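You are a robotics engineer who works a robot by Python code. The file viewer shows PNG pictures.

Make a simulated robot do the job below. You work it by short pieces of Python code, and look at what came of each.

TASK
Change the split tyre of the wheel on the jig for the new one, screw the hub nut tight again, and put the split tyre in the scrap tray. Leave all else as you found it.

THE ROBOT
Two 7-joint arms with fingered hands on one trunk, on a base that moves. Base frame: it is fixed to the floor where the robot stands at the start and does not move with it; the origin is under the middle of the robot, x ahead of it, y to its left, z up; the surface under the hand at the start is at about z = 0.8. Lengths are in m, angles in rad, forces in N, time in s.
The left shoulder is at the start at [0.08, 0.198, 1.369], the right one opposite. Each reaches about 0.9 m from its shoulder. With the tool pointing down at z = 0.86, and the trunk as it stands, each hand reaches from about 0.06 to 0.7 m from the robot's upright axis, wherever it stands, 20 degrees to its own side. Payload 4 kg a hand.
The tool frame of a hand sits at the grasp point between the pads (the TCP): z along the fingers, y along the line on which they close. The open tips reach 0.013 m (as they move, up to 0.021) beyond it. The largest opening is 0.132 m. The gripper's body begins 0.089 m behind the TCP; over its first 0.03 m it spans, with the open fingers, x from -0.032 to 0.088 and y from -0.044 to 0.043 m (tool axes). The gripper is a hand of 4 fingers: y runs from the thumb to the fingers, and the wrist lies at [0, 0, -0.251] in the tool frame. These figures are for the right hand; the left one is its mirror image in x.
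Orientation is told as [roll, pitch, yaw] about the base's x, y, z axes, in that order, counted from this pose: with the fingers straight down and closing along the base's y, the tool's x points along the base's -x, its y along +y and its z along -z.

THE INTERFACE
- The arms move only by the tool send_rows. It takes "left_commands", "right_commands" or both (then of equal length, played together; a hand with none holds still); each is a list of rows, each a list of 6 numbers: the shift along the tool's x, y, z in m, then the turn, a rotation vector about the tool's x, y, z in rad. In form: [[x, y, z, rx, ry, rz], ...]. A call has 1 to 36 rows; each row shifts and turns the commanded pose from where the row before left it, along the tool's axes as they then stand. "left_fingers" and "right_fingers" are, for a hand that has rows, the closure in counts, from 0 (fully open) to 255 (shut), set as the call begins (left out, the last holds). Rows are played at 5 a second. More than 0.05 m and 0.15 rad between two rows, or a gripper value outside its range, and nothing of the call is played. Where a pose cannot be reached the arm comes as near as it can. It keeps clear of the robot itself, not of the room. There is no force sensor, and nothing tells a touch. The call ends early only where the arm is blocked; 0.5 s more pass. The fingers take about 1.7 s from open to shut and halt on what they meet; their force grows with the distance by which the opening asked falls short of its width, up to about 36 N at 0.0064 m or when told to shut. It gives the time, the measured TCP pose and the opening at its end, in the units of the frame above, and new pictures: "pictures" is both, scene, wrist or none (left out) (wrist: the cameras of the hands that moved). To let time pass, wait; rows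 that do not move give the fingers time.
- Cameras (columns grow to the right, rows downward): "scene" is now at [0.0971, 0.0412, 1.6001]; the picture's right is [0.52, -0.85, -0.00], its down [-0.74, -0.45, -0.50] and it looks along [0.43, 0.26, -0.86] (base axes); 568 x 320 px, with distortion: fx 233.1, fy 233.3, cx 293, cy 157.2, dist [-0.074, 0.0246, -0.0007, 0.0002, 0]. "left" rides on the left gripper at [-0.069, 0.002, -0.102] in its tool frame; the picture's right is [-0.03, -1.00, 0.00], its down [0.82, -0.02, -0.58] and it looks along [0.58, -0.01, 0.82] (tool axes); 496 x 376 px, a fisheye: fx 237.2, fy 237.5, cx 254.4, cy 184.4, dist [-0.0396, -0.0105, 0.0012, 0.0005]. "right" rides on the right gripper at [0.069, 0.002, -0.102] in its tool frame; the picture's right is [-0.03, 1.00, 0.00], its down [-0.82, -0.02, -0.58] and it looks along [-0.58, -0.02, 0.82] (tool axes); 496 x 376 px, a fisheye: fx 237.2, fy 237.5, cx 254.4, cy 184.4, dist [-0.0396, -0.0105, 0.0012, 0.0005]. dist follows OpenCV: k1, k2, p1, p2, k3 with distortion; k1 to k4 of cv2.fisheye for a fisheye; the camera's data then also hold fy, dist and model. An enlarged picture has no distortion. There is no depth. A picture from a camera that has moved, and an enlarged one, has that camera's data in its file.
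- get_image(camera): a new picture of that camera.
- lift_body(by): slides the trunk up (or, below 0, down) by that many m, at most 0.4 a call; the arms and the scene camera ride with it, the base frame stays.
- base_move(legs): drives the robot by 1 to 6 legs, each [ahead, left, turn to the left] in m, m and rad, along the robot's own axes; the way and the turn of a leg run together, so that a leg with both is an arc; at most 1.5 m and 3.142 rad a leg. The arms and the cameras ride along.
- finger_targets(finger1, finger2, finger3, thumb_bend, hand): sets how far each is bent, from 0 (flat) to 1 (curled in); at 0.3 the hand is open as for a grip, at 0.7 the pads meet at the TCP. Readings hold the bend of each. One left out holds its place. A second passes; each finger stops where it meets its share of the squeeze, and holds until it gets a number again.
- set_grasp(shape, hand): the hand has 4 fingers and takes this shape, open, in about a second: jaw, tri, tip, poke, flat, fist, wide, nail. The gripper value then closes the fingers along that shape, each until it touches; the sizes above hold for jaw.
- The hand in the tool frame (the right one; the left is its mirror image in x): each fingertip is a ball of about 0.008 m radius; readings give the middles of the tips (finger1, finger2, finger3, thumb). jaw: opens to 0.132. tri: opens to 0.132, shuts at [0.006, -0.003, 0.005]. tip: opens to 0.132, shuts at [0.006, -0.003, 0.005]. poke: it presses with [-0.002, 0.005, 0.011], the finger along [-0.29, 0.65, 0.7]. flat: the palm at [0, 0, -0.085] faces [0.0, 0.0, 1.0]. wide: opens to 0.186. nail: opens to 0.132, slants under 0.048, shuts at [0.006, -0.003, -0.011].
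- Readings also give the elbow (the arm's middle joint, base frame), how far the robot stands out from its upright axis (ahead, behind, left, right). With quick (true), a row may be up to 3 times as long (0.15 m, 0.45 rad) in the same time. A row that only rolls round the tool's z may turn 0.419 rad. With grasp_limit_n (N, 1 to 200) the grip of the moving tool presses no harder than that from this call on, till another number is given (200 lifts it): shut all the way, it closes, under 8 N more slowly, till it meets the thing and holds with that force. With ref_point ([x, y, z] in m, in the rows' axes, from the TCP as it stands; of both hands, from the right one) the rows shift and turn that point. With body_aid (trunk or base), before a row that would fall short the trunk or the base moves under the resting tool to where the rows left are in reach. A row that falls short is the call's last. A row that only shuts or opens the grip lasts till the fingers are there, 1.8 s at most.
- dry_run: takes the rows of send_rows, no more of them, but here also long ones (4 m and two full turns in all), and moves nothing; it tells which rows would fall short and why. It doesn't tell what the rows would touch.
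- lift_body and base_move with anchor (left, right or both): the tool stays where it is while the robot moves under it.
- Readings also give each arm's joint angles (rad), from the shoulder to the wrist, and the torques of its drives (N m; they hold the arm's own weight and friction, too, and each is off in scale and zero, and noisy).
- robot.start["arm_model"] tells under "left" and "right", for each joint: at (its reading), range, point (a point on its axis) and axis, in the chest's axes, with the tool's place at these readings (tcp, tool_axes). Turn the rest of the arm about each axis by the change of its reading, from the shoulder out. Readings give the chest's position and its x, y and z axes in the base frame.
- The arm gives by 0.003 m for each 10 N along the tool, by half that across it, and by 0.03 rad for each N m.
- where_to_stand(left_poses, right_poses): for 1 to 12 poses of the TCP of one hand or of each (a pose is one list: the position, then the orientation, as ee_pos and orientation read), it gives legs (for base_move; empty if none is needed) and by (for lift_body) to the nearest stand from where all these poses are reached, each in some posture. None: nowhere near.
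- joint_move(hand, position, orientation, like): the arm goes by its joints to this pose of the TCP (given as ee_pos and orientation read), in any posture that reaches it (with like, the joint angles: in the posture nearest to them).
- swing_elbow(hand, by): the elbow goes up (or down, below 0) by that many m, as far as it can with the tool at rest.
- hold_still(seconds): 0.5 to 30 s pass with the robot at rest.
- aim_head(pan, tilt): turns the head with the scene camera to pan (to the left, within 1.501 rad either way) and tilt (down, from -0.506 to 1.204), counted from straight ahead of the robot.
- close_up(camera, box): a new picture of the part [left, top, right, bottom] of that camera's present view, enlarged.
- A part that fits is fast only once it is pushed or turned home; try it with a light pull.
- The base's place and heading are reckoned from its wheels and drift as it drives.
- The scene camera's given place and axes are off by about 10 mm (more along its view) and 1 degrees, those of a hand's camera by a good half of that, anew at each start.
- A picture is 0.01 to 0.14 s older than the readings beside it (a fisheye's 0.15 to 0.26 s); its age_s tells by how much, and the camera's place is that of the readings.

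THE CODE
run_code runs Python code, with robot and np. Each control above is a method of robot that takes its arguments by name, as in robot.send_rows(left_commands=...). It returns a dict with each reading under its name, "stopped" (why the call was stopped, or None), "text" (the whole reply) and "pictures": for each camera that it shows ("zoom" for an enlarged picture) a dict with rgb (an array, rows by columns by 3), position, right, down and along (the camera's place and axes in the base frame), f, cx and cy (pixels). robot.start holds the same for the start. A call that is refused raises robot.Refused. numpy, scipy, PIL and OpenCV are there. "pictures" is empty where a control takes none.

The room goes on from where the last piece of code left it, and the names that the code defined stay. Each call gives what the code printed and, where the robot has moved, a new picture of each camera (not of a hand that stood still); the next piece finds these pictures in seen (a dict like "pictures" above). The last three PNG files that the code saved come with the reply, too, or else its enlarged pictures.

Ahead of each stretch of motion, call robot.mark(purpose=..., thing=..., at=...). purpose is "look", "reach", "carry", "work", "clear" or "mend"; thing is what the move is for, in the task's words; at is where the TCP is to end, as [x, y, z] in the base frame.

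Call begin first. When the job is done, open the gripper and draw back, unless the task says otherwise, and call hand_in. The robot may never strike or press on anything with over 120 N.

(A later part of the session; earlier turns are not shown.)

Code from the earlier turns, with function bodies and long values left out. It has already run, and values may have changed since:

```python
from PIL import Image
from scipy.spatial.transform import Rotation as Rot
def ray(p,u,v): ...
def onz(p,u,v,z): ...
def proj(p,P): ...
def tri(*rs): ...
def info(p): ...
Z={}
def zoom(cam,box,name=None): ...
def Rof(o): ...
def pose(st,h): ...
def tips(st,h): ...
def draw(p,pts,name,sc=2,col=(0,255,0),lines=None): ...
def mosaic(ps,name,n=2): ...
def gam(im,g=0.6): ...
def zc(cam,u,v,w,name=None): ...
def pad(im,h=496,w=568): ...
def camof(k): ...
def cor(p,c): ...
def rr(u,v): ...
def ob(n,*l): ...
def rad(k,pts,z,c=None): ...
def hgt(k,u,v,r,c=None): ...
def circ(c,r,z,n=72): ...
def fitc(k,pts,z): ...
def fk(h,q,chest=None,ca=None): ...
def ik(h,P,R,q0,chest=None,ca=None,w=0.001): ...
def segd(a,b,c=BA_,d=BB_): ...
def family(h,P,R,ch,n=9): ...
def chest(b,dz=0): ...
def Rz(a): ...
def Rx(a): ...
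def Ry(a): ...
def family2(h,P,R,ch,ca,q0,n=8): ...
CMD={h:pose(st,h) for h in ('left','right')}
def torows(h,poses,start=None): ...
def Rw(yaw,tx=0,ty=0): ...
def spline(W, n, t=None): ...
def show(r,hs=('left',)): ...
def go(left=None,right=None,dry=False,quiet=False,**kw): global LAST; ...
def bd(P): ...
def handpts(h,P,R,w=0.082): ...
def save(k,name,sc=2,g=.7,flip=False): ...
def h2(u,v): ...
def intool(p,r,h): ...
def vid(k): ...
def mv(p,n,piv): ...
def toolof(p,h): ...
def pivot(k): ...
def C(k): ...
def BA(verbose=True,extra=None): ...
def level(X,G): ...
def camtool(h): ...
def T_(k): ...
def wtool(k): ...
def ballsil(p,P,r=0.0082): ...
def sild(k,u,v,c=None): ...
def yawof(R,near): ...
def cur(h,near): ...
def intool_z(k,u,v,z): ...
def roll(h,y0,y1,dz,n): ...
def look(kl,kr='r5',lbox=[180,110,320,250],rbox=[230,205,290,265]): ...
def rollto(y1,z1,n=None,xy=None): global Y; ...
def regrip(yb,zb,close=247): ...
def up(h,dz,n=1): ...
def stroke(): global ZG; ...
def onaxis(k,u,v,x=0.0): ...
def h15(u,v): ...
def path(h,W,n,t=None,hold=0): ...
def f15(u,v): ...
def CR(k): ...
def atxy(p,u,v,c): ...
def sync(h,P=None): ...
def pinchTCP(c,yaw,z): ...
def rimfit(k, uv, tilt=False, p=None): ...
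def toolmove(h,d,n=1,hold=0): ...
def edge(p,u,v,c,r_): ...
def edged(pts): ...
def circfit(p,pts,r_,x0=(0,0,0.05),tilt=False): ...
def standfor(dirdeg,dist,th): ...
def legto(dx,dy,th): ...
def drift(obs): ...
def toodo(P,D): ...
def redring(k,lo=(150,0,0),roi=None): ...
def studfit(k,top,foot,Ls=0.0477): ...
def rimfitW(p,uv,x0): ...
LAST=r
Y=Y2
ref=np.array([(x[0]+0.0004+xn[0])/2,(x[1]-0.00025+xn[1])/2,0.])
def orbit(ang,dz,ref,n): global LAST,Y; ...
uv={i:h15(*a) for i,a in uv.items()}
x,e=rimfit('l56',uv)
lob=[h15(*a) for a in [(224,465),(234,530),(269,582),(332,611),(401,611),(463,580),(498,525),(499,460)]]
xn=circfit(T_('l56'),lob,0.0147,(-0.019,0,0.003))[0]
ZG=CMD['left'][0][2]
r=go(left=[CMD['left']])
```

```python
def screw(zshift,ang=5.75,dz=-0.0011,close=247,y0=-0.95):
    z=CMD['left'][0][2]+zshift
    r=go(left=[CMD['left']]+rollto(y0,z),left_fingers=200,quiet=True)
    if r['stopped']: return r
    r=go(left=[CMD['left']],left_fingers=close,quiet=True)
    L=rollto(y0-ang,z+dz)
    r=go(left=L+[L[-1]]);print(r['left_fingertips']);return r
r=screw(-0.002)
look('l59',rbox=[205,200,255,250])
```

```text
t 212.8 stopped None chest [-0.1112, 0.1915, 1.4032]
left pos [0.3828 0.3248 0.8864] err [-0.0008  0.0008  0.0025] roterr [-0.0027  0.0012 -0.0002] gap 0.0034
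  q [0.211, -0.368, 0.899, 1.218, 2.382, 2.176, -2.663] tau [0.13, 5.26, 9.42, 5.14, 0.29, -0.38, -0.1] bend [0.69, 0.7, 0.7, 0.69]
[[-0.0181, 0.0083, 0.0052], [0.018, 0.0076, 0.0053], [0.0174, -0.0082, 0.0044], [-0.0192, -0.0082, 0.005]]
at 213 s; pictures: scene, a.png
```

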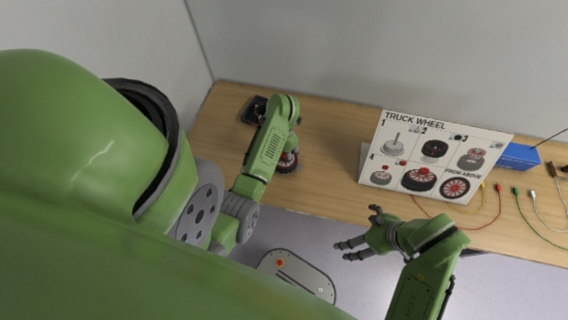

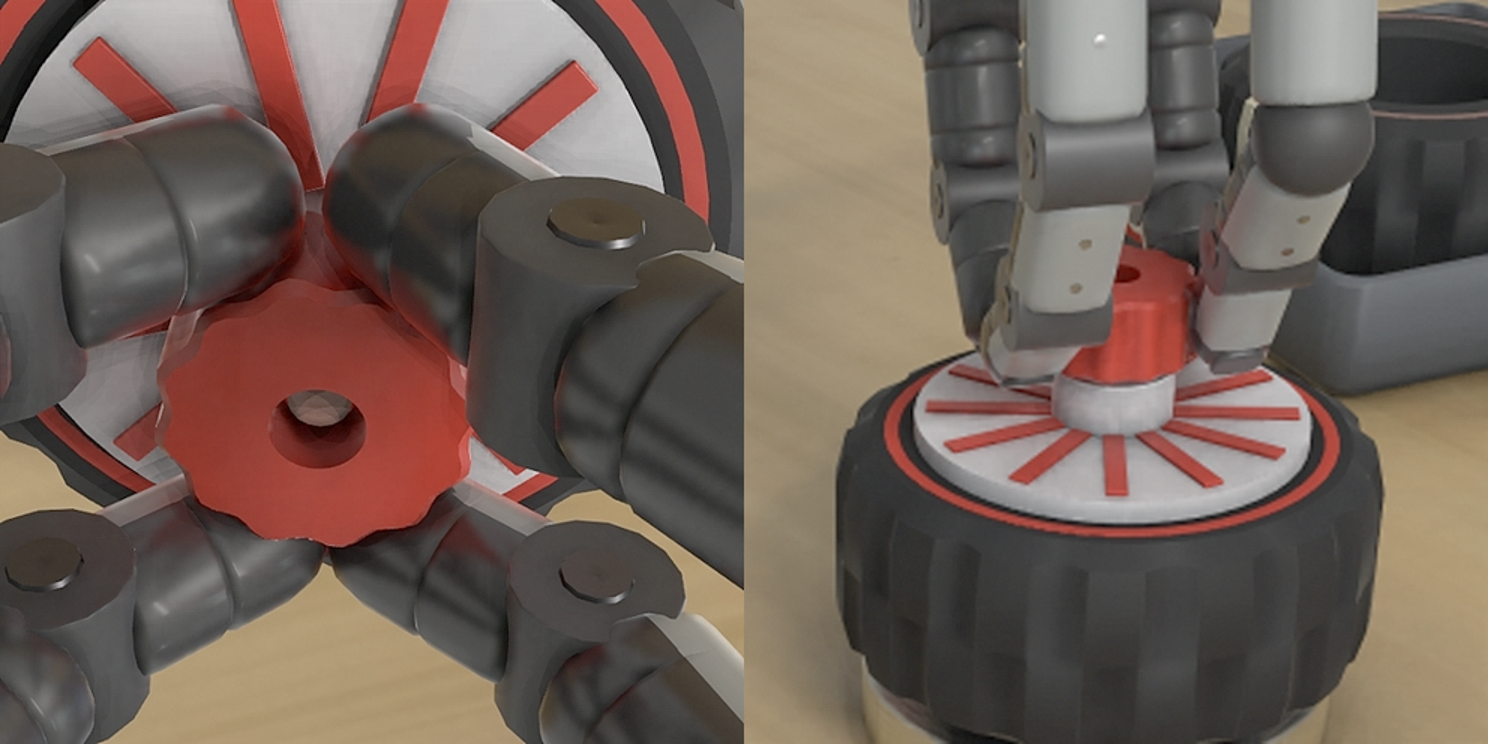

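```python
r=screw(0.0)
look('l60',rbox=[205,200,255,250])
```

```text
t 221.8 stopped None chest [-0.1119, 0.1911, 1.4038]
left pos [0.3831 0.3235 0.8839] err [-0.0005 -0.0005  0.0011] roterr [ 0.0064 -0.0028  0.0008] gap 0.0039
  q [0.204, -0.363, 0.88, 1.227, 2.377, 2.169, -2.653] tau [-0.03, 4.94, 8.68, 4.72, 0.18, -0.04, -0.1] bend [0.7, 0.7, 0.7, 0.69]
[[-0.0183, 0.0088, 0.0051], [0.0183, 0.0077, 0.0039], [0.0179, -0.0093, 0.0035], [-0.0193, -0.0078, 0.0056]]
at 222 s; pictures: scene, a.png
```

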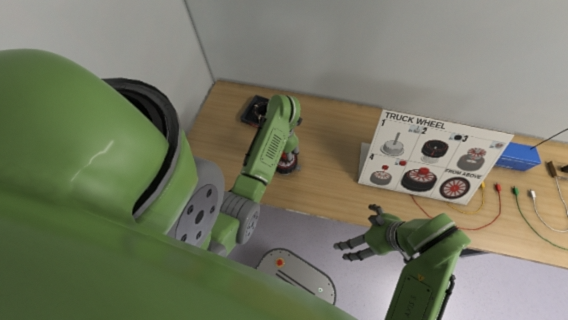

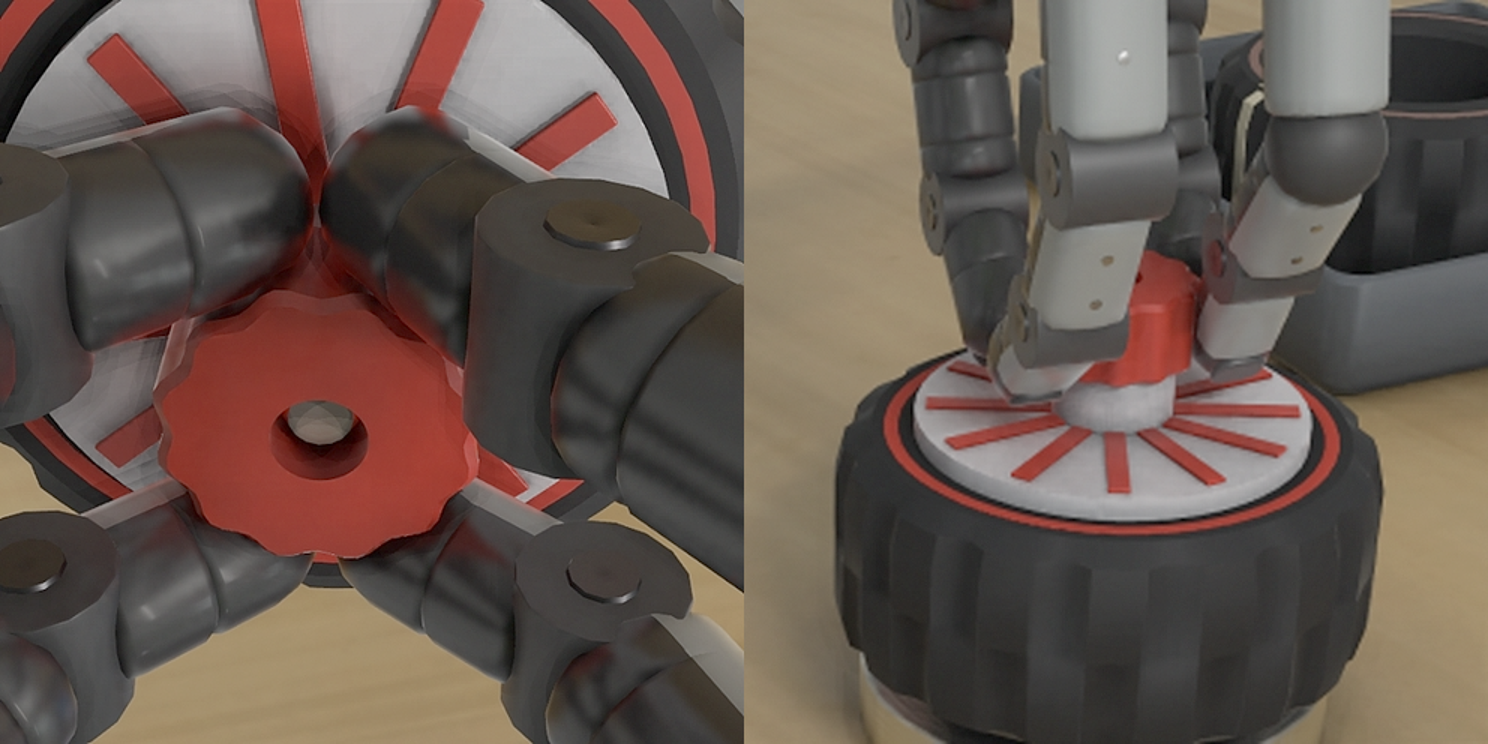

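```python
r=screw(0.001,ang=2.2,dz=-0.0005)
look('l61',rbox=[205,200,255,250])
```

```text
t 229.1 stopped None chest [-0.1114, 0.1907, 1.4038]
left pos [0.3842 0.3244 0.8862] err [0.0006 0.0004 0.0029] roterr [ 0.003   0.003  -0.0022] gap 0.0033
  q [0.209, -0.147, 0.447, 1.552, 2.262, 2.356, 0.771] tau [0.44, 4.63, 7.17, 3.97, -0.11, -0.21, -0.01] bend [0.7, 0.71, 0.71, 0.69]
[[-0.018, 0.0082, 0.0043], [0.0174, 0.0042, 0.0042], [0.0182, -0.0075, 0.0039], [-0.0203, -0.007, 0.0041]]
at 229 s; pictures: scene, left, a.png
```

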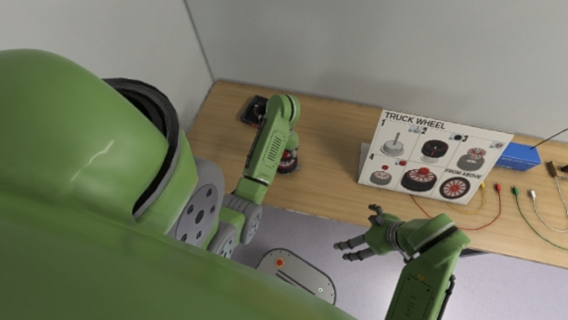

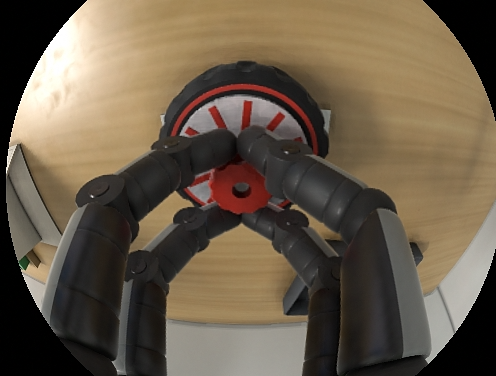

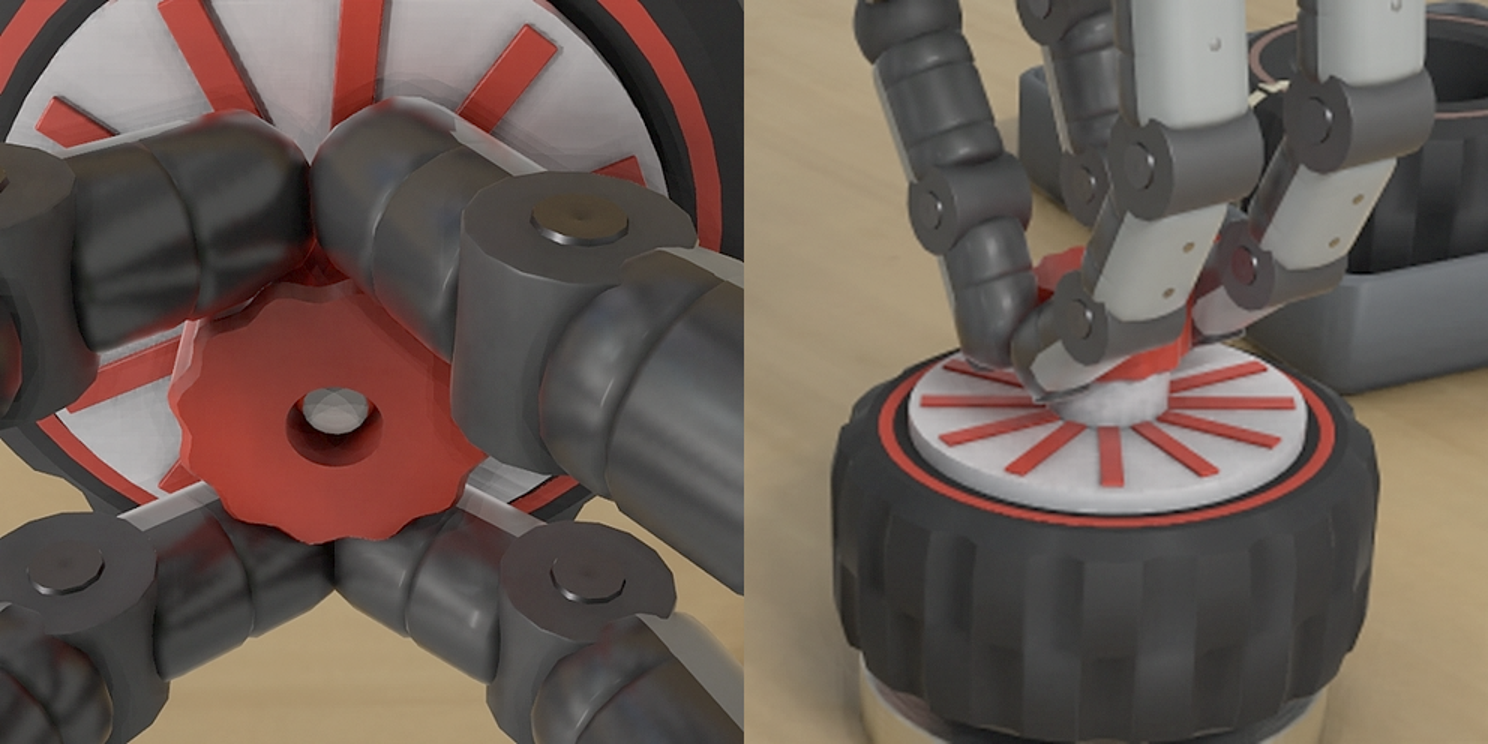

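```python
def nutphase(k):
    im=Z[k]['rgb'].astype(float);red=(im[...,0]>1.7*im[...,1])&(im[...,0]>1.7*im[...,2])&(im[...,0]>70)
    return red
pics=[]
def step(ang,n=1,tag=None):
    L=rollto(Y-ang,CMD['left'][0][2],n=n)
    r=go(left=L+[L[-1]],quiet=True)
    P,R=pose(r,'left');print(round(Y,2),'yawerr',round(Rot.from_matrix(R@CMD['left'][1].T).as_rotvec()[2],4),'tau',r['left_joint torques'],'tips y',[t[1] for t in r['left_fingertips']],r['stopped'])
    p=zoom('left',[200,140,280,220]);pics.append(gam(p['rgb']));return r
p=zoom('left',[200,140,280,220]);pics.append(gam(p['rgb']))
for i in range(3):
    r=step(0.37)
    if r['left_joint torques'][6]<-0.3 or r['stopped']: break
while len(pics)%2: pics.append(pics[-1]*0)
mosaic(pics,'a.png')
```

```text
-3.52 yawerr 0.0018 tau [0.7, 4.77, 7.25, 3.72, -0.14, -0.34, -0.15] tips y [0.0076, 0.0056, -0.0087, -0.0084] None
-3.89 yawerr 0.0008 tau [-0.19, 4.68, 7.77, 4.13, 0.06, -0.33, -0.07] tips y [0.0093, 0.0056, -0.0087, -0.0084] None
-4.26 yawerr -0.0022 tau [-0.21, 5.42, 8.37, 4.51, 0.17, -0.22, -0.09] tips y [0.0093, 0.0067, -0.0087, -0.0069] None
at 231 s; pictures: scene, left, a.png
```

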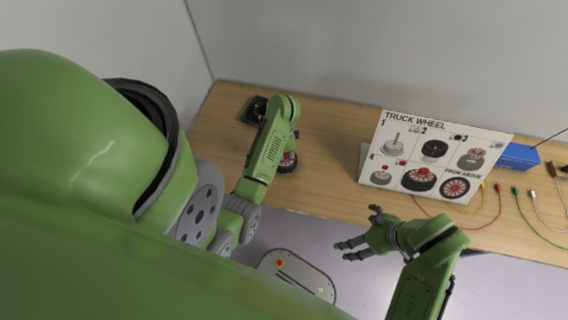

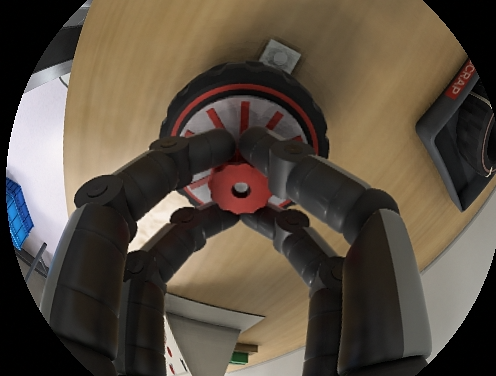

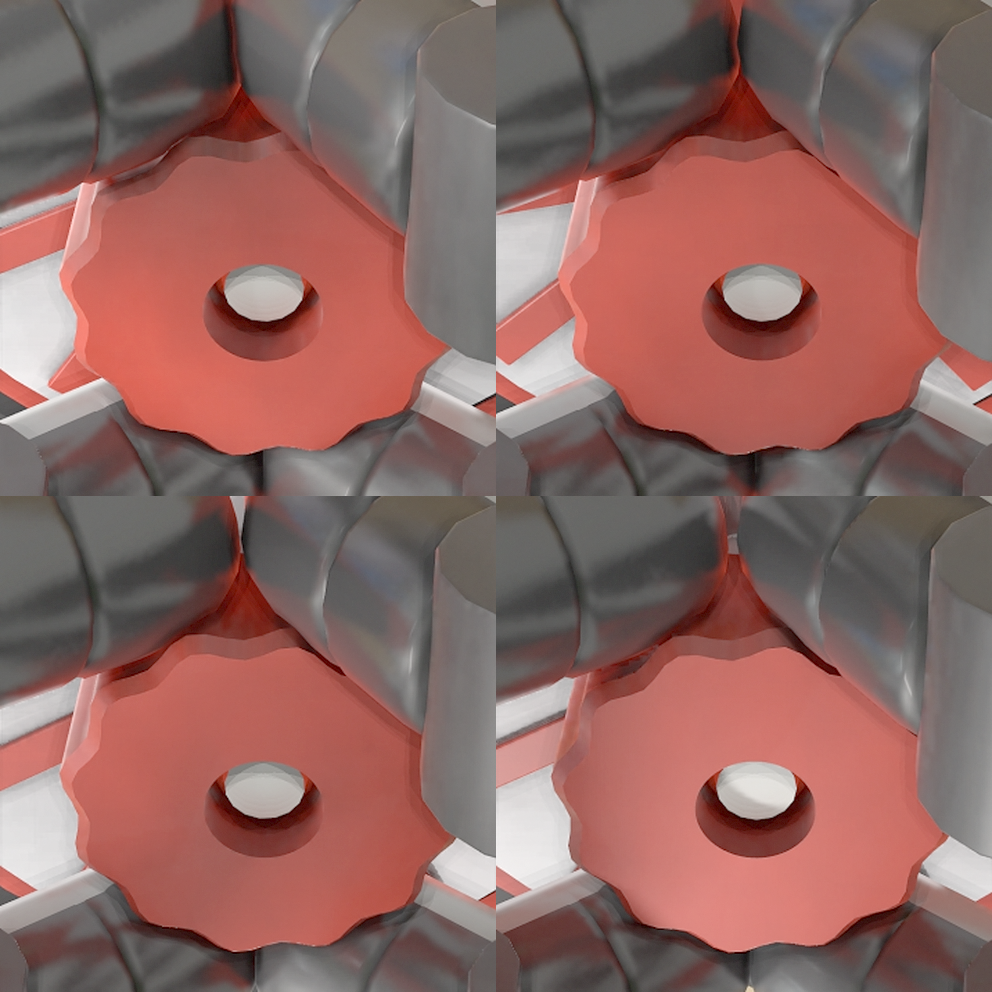

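```python
pics=[];side=[]
def sidepic():
    p=zoom('right',[205,195,255,245]);side.append(gam(p['rgb'])[::-1,::-1])
sidepic()
for i in range(3):
    r=step(0.37);sidepic()
    if r['left_joint torques'][6]<-0.3 or r['stopped']: break
while len(pics)%2: pics.append(pics[-1]*0)
while len(side)%2: side.append(side[-1]*0)
mosaic(pics,'a.png');mosaic(side,'b.png')
```

```text
-4.63 yawerr -0.0002 tau [0.68, 5.38, 8.98, 4.83, 0.02, -0.4, -0.13] tips y [0.0101, 0.0067, -0.0087, -0.0069] None
-5.0 yawerr 0.0058 tau [-0.39, 4.87, 8.36, 4.38, 0.19, -0.24, -0.16] tips y [0.0101, 0.0067, -0.0087, -0.0069] None
-5.37 yawerr 0.0078 tau [0.35, 5.49, 9.15, 4.98, 0.23, -0.47, -0.28] tips y [0.0112, 0.0062, -0.0087, -0.0069] None
at 233 s; pictures: scene, left, a.png, b.png
```

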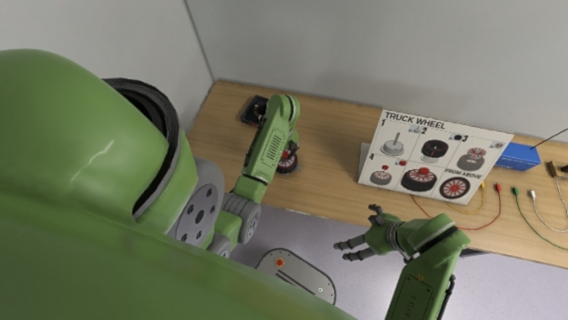

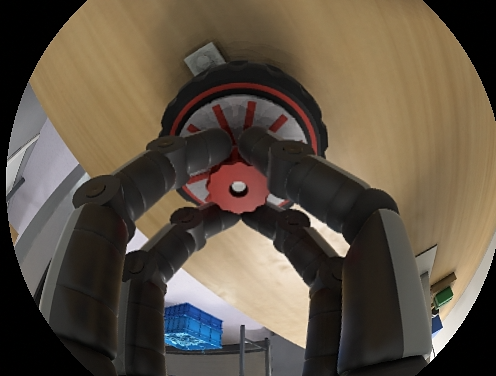

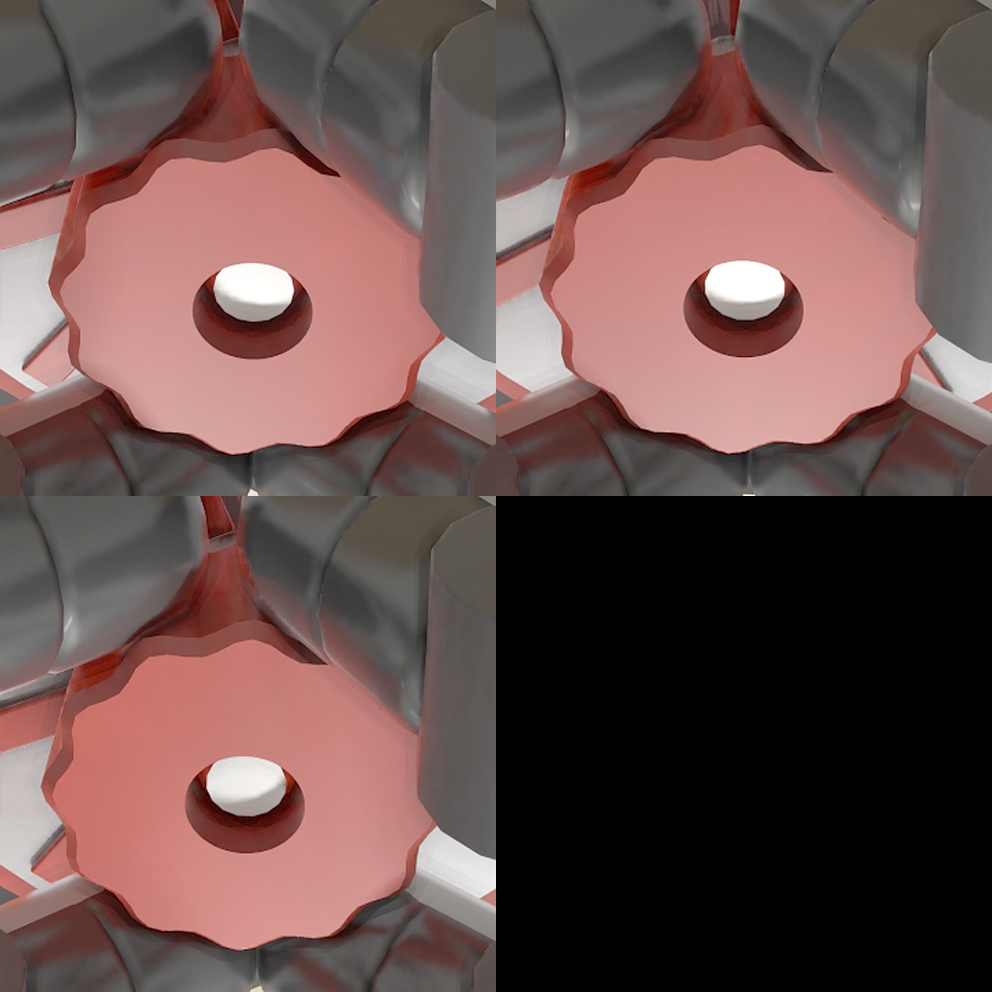

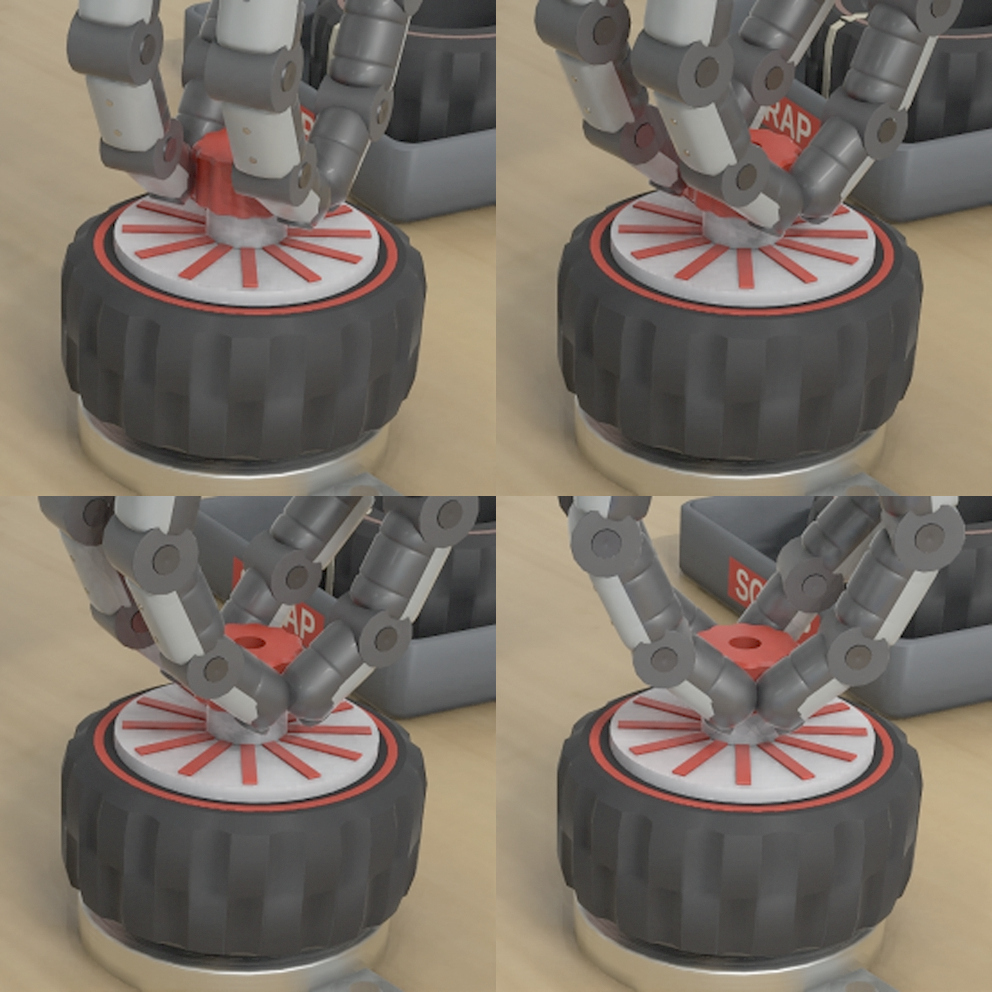

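```python
robot.mark(purpose='work',thing='hub nut',at=[0.3836,0.324,0.8833])
pics=[];side=[]
p=zoom('left',[200,140,280,220]);pics.append(gam(p['rgb']));sidepic()
for i in range(3):
    r=step(0.3);sidepic()
    if r['stopped'] or abs(r['left_joint torques'][6])>0.9: break
if len(pics)%2: pics.append(pics[-1]);side.append(side[-1])
mosaic(pics,'a.png');mosaic(side,'b.png')
```

```text
-5.67 yawerr 0.0048 tau [-0.2, 5.6, 9.48, 5.06, 0.07, -0.8, -0.28] tips y [0.0119, 0.0055, -0.009, -0.0069] None
-5.97 yawerr 0.0058 tau [0.78, 6.09, 9.85, 5.2, -0.07, -0.68, -0.13] tips y [0.0125, 0.0063, -0.009, -0.0089] None
-6.27 yawerr 0.0058 tau [0.64, 5.74, 10.18, 5.61, 0.08, -0.37, -0.3] tips y [0.0103, 0.0044, -0.0097, -0.0062] None
at 235 s; pictures: scene, left, a.png, b.png
```

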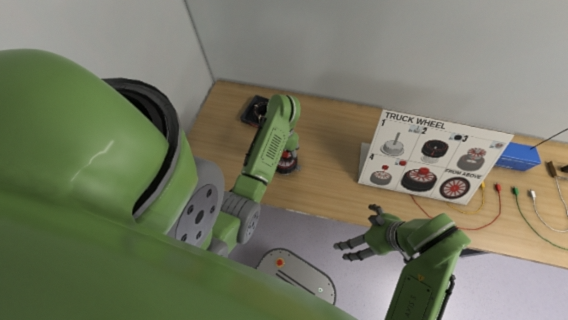

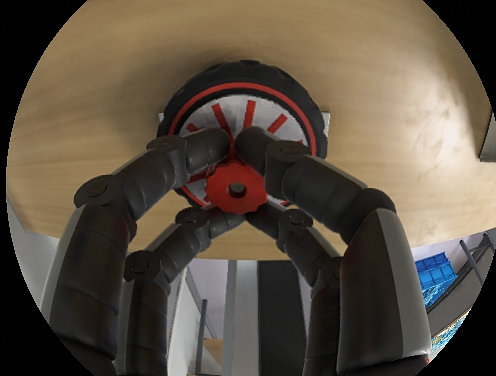

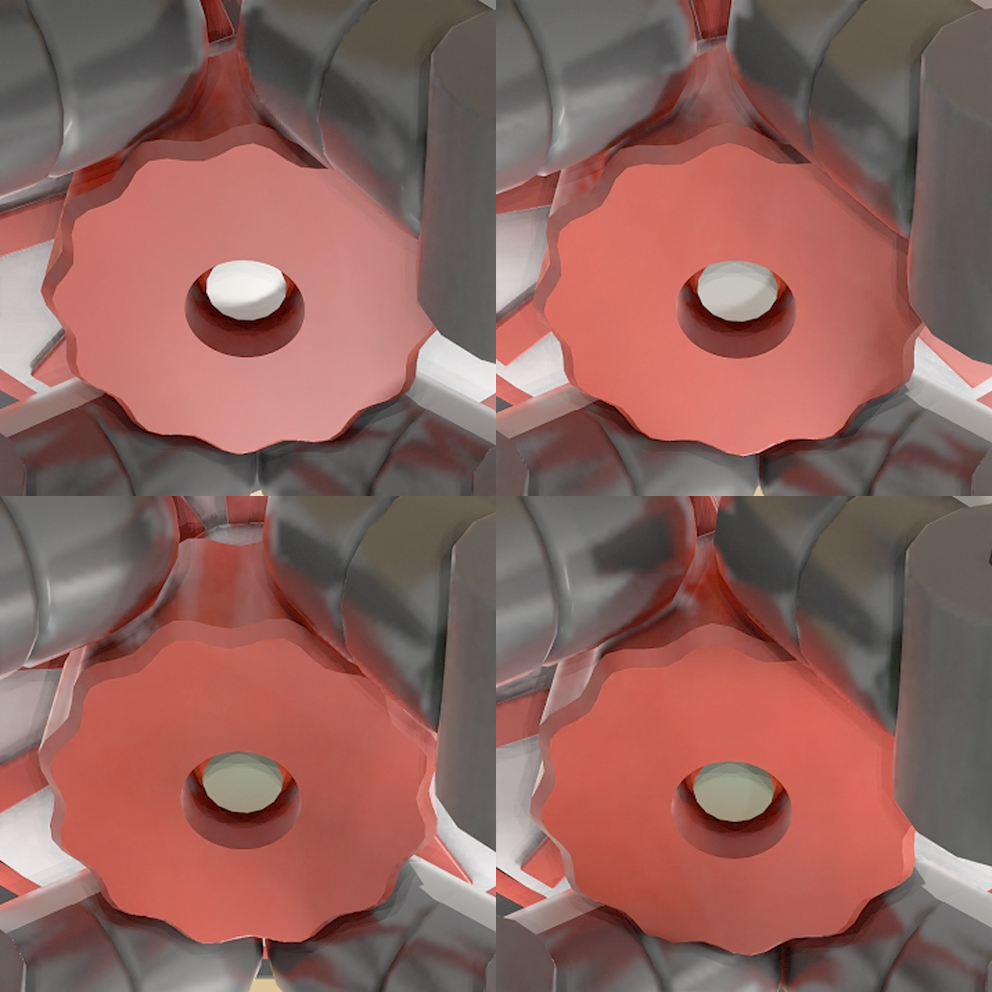

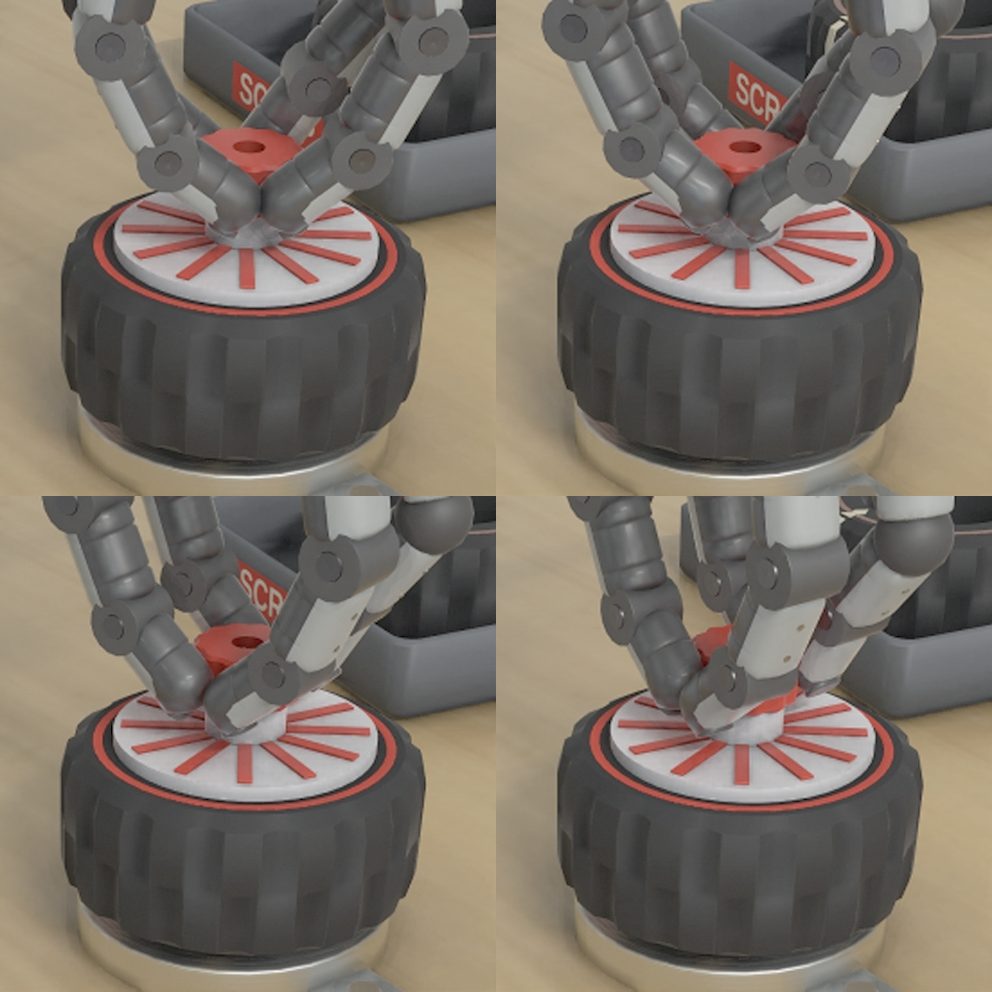

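```python
print(LAST["left joints allow a turn about the tool's z of"],LAST['left_joint angles'])
r=go(left=[CMD['left']]*2,left_fingers=255,grasp_limit_n=36,quiet=True)
print(r['left_fingertips'],r['left_finger_gap'],r['left_joint torques'])
pics=[];side=[]
p=zoom('left',[200,140,280,220]);pics.append(gam(p['rgb']));sidepic()
for i in range(3):
    r=step(0.17);sidepic()
    if r['stopped'] or abs(r['left_joint torques'][6])>0.9: break
if len(pics)%2: pics.append(pics[-1]);side.append(side[-1])
print(LAST["left joints allow a turn about the tool's z of"],LAST['left_joint angles'])
mosaic(pics,'a.png');mosaic(side,'b.png')
```

```text
[0.873, -5.411] [0.206, -0.332, 0.824, 1.269, 2.358, 2.206, -2.241]
[[-0.0183, 0.0076, 0.0043], [0.0182, -0.0012, 0.0021], [0.0181, -0.006, 0.0039], [-0.0206, 0.0033, -0.0012]] 0.0 [-0.45, 6.65, 11.44, 6.32, 0.54, -0.23, -0.19]
-6.44 yawerr 0.0078 tau [-2.2, 7.15, 11.66, 6.47, 0.96, -0.4, -0.26] tips y [0.0076, -0.0012, -0.006, 0.0033] None
-6.61 yawerr 0.0118 tau [-1.8, 7.57, 11.51, 5.87, 0.96, -0.26, -0.3] tips y [0.0076, -0.0013, -0.006, 0.0033] None
-6.78 yawerr 0.0098 tau [-2.89, 6.18, 10.8, 5.99, 1.04, 0.06, -0.4] tips y [0.0076, -0.0013, -0.006, 0.0036] None
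[0.349, -5.934] [0.209, -0.361, 0.887, 1.216, 2.379, 2.173, -2.73]
at 238 s; pictures: scene, left, a.png, b.png
```

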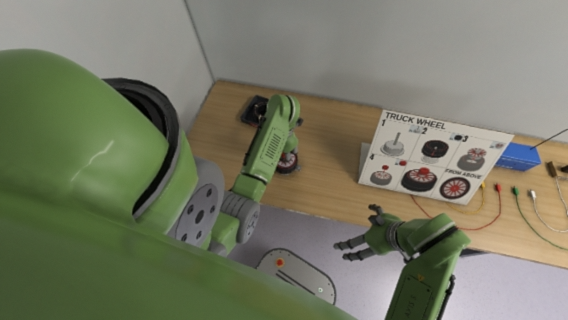

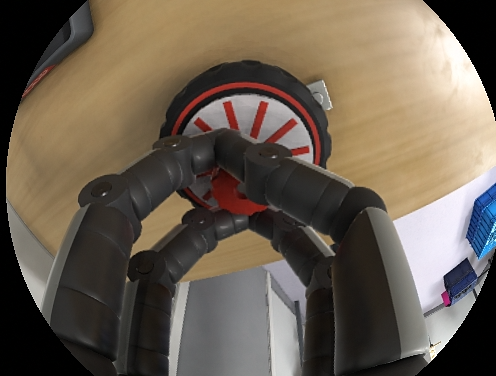

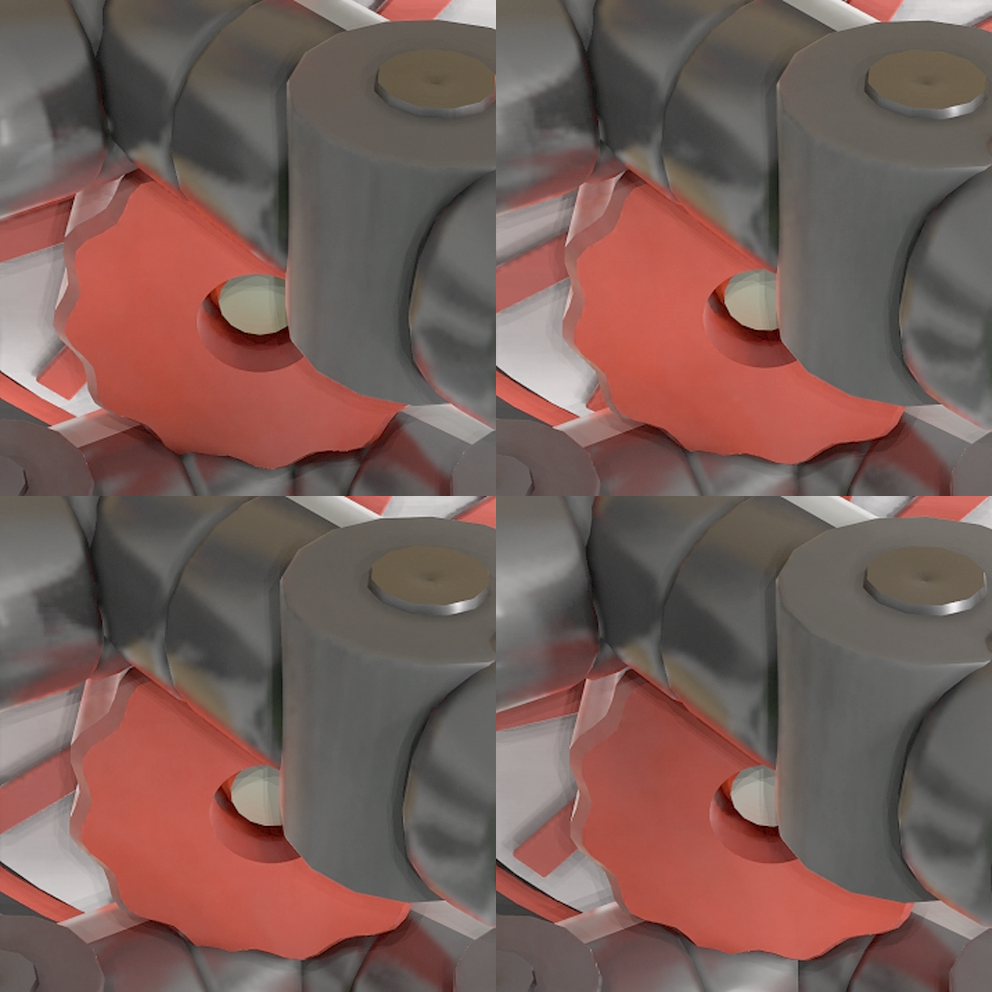

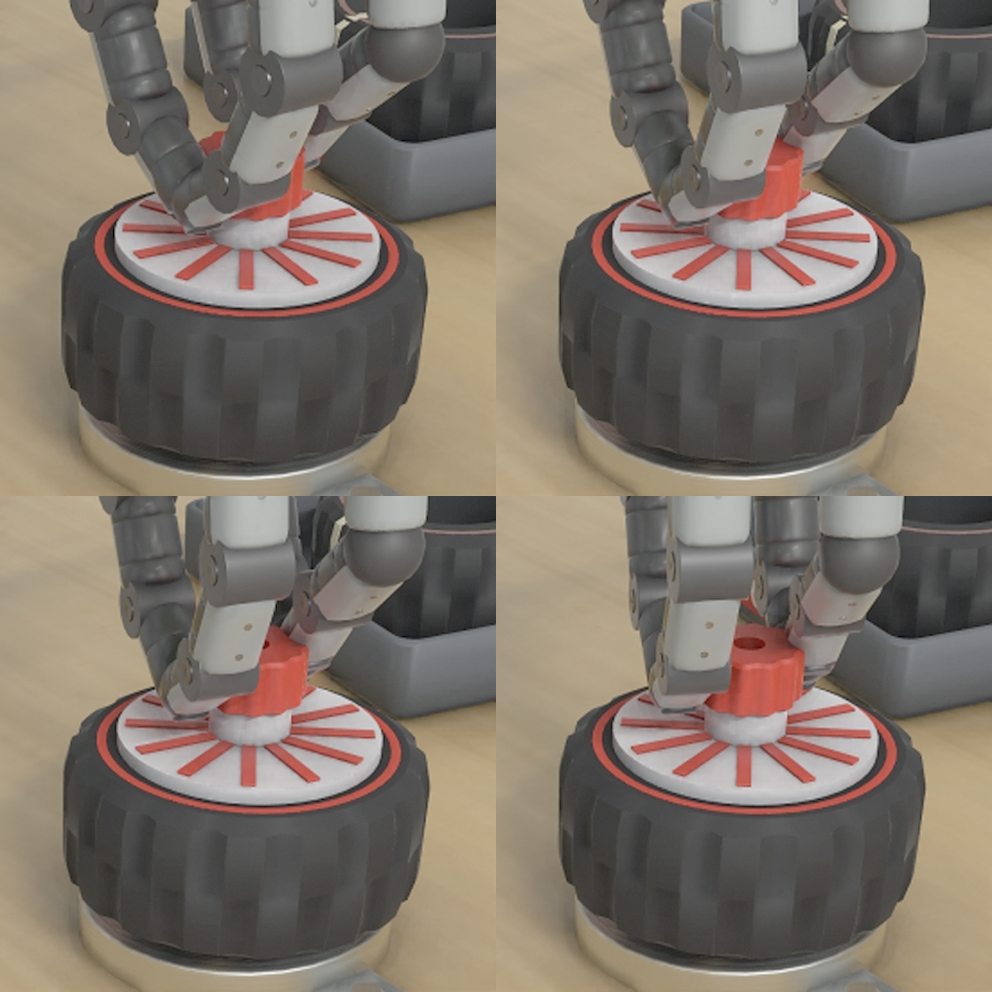

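```python
pics=[pics[-1]];side=[side[-1]]
for i in range(2):
    r=step(0.14);sidepic()
    if r['stopped'] or abs(r['left_joint torques'][6])>0.9: break
if len(pics)%2: pics.append(pics[-1]);side.append(side[-1])
print(LAST["left joints allow a turn about the tool's z of"],LAST['left_joint angles'],LAST['left_ee_pos'])
mosaic(pics,'a.png');mosaic(side,'b.png')
```

```text
-6.92 yawerr 0.0078 tau [-2.03, 6.79, 11.06, 5.76, 0.97, 0.22, -0.45] tips y [0.0076, -0.0013, -0.006, 0.0036] None
-7.06 yawerr 0.0128 tau [-2.59, 6.13, 10.74, 5.62, 1.06, 0.17, -0.53] tips y [0.0076, -0.0013, -0.006, 0.0036] None
[0.0, -6.109] [0.209, -0.375, 0.92, 1.187, 2.389, 2.154, -2.995] [0.3837, 0.3256, 0.8834]
at 240 s; pictures: scene, left, a.png, b.png
```

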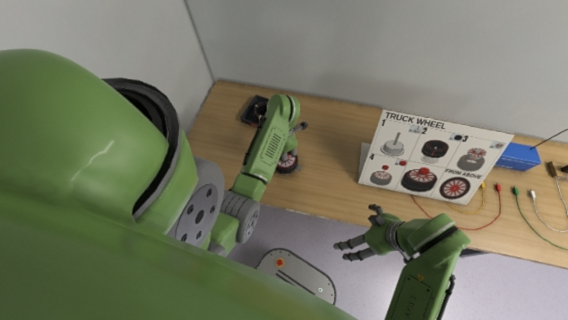

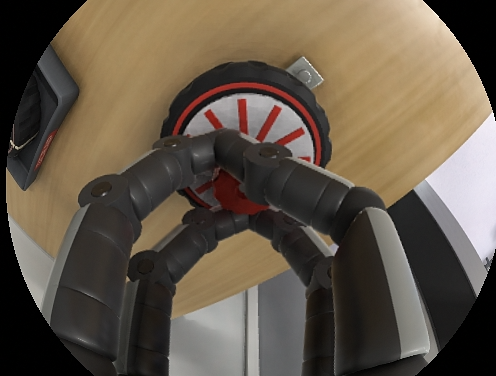

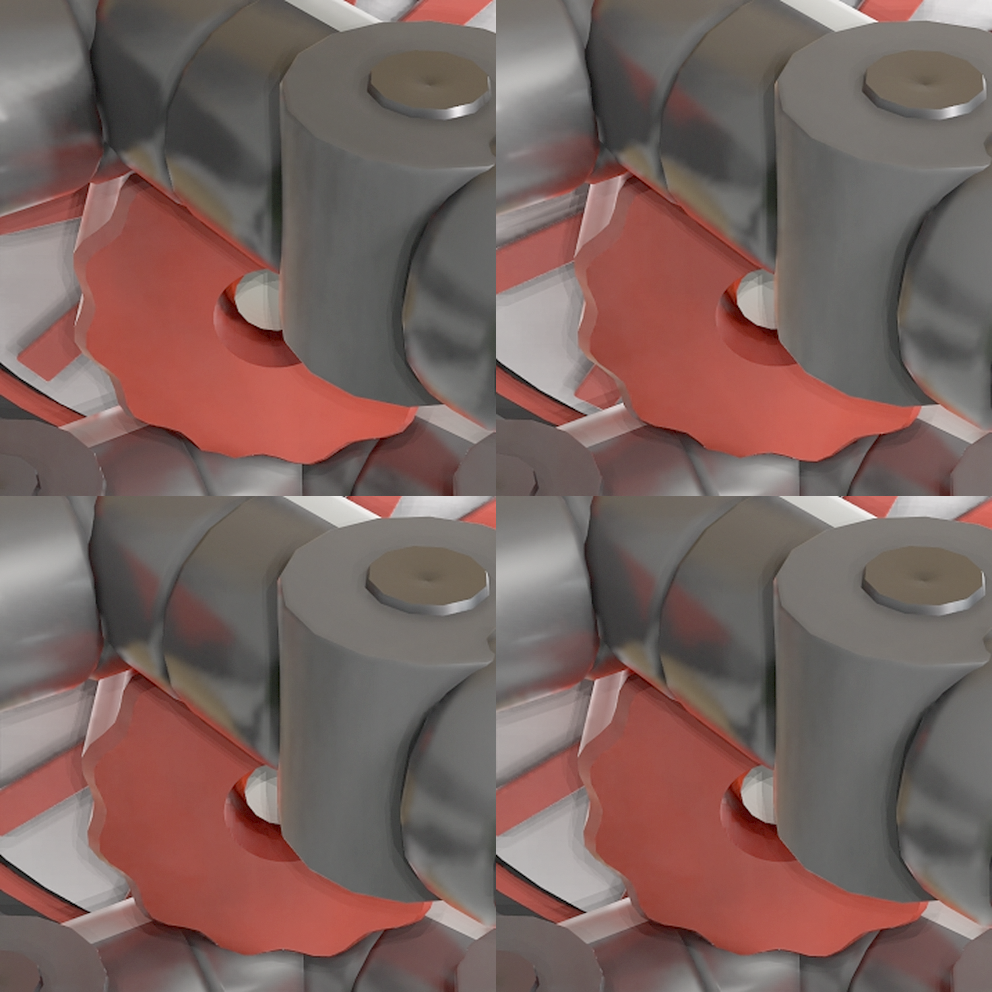

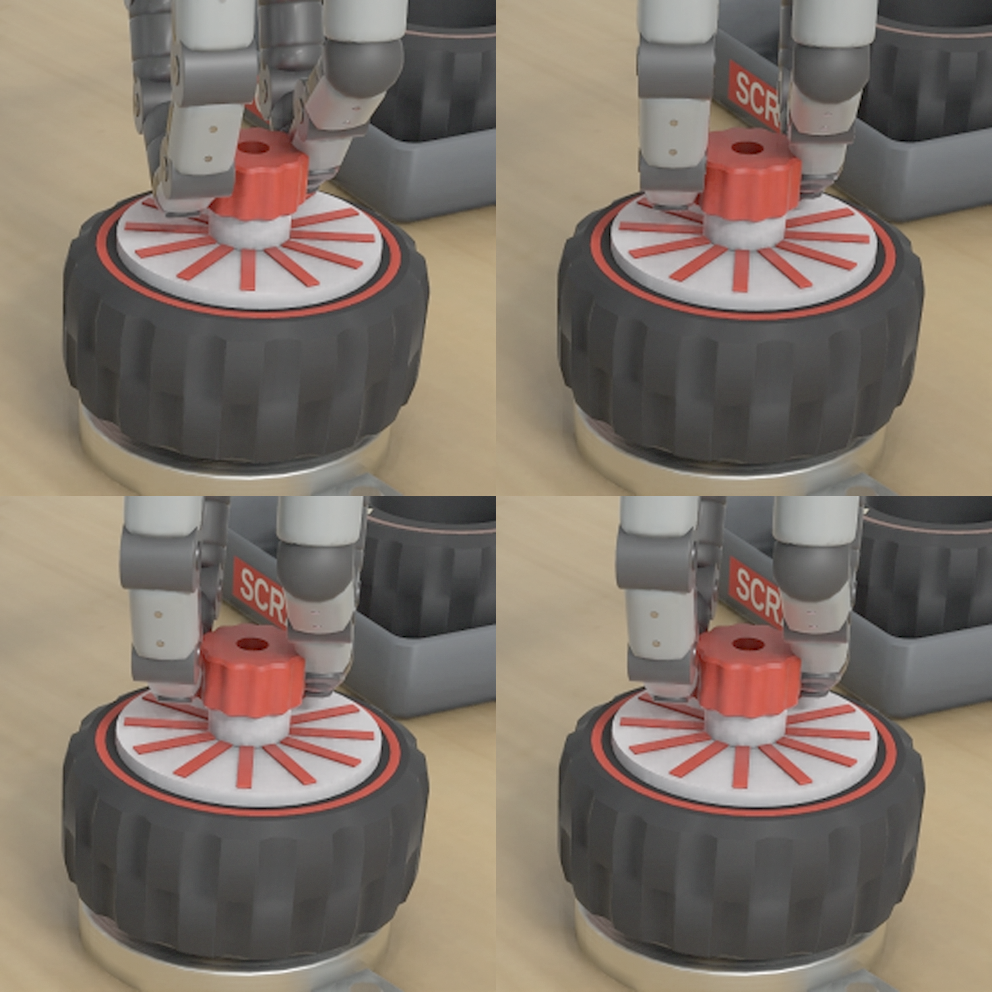

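```python
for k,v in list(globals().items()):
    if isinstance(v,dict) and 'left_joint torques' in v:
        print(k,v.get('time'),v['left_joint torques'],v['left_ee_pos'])
print(list(Z.keys()))
import os,time
print(sorted(os.listdir('.')))
p=zoom('scene',[360,100,520,215],'board2')
Image.fromarray(p['rgb']).resize((p['rgb'].shape[1]*2,p['rgb'].shape[0]*2),Image.BICUBIC).save('a.png')
```

```text
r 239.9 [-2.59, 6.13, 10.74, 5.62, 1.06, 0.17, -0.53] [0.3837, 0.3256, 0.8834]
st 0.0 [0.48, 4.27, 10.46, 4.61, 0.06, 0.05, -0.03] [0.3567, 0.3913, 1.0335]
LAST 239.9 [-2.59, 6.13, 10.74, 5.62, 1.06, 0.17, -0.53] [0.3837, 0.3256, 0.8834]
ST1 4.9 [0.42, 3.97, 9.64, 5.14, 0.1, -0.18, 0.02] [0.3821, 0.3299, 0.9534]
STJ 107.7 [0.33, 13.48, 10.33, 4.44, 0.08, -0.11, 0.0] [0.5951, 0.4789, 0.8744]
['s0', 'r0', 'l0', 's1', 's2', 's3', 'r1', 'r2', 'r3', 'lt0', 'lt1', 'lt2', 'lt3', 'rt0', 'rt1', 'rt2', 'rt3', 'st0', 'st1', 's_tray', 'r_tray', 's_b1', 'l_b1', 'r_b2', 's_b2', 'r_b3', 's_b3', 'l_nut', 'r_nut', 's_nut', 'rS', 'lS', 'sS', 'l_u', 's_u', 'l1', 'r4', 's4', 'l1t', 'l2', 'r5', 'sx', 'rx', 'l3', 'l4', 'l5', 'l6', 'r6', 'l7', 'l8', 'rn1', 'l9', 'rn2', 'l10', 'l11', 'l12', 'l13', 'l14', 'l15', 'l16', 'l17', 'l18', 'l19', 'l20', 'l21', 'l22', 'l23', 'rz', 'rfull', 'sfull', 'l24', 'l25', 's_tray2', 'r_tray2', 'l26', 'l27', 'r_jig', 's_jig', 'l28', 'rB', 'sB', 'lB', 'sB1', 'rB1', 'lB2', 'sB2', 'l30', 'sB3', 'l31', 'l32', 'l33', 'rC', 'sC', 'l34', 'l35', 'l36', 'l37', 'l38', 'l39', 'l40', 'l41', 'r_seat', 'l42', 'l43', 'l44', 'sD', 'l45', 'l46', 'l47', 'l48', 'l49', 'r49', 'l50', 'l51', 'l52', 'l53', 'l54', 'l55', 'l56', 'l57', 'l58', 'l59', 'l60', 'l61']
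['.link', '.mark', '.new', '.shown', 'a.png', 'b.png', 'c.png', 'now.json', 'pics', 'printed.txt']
at 240 s; pictures: a.png
```

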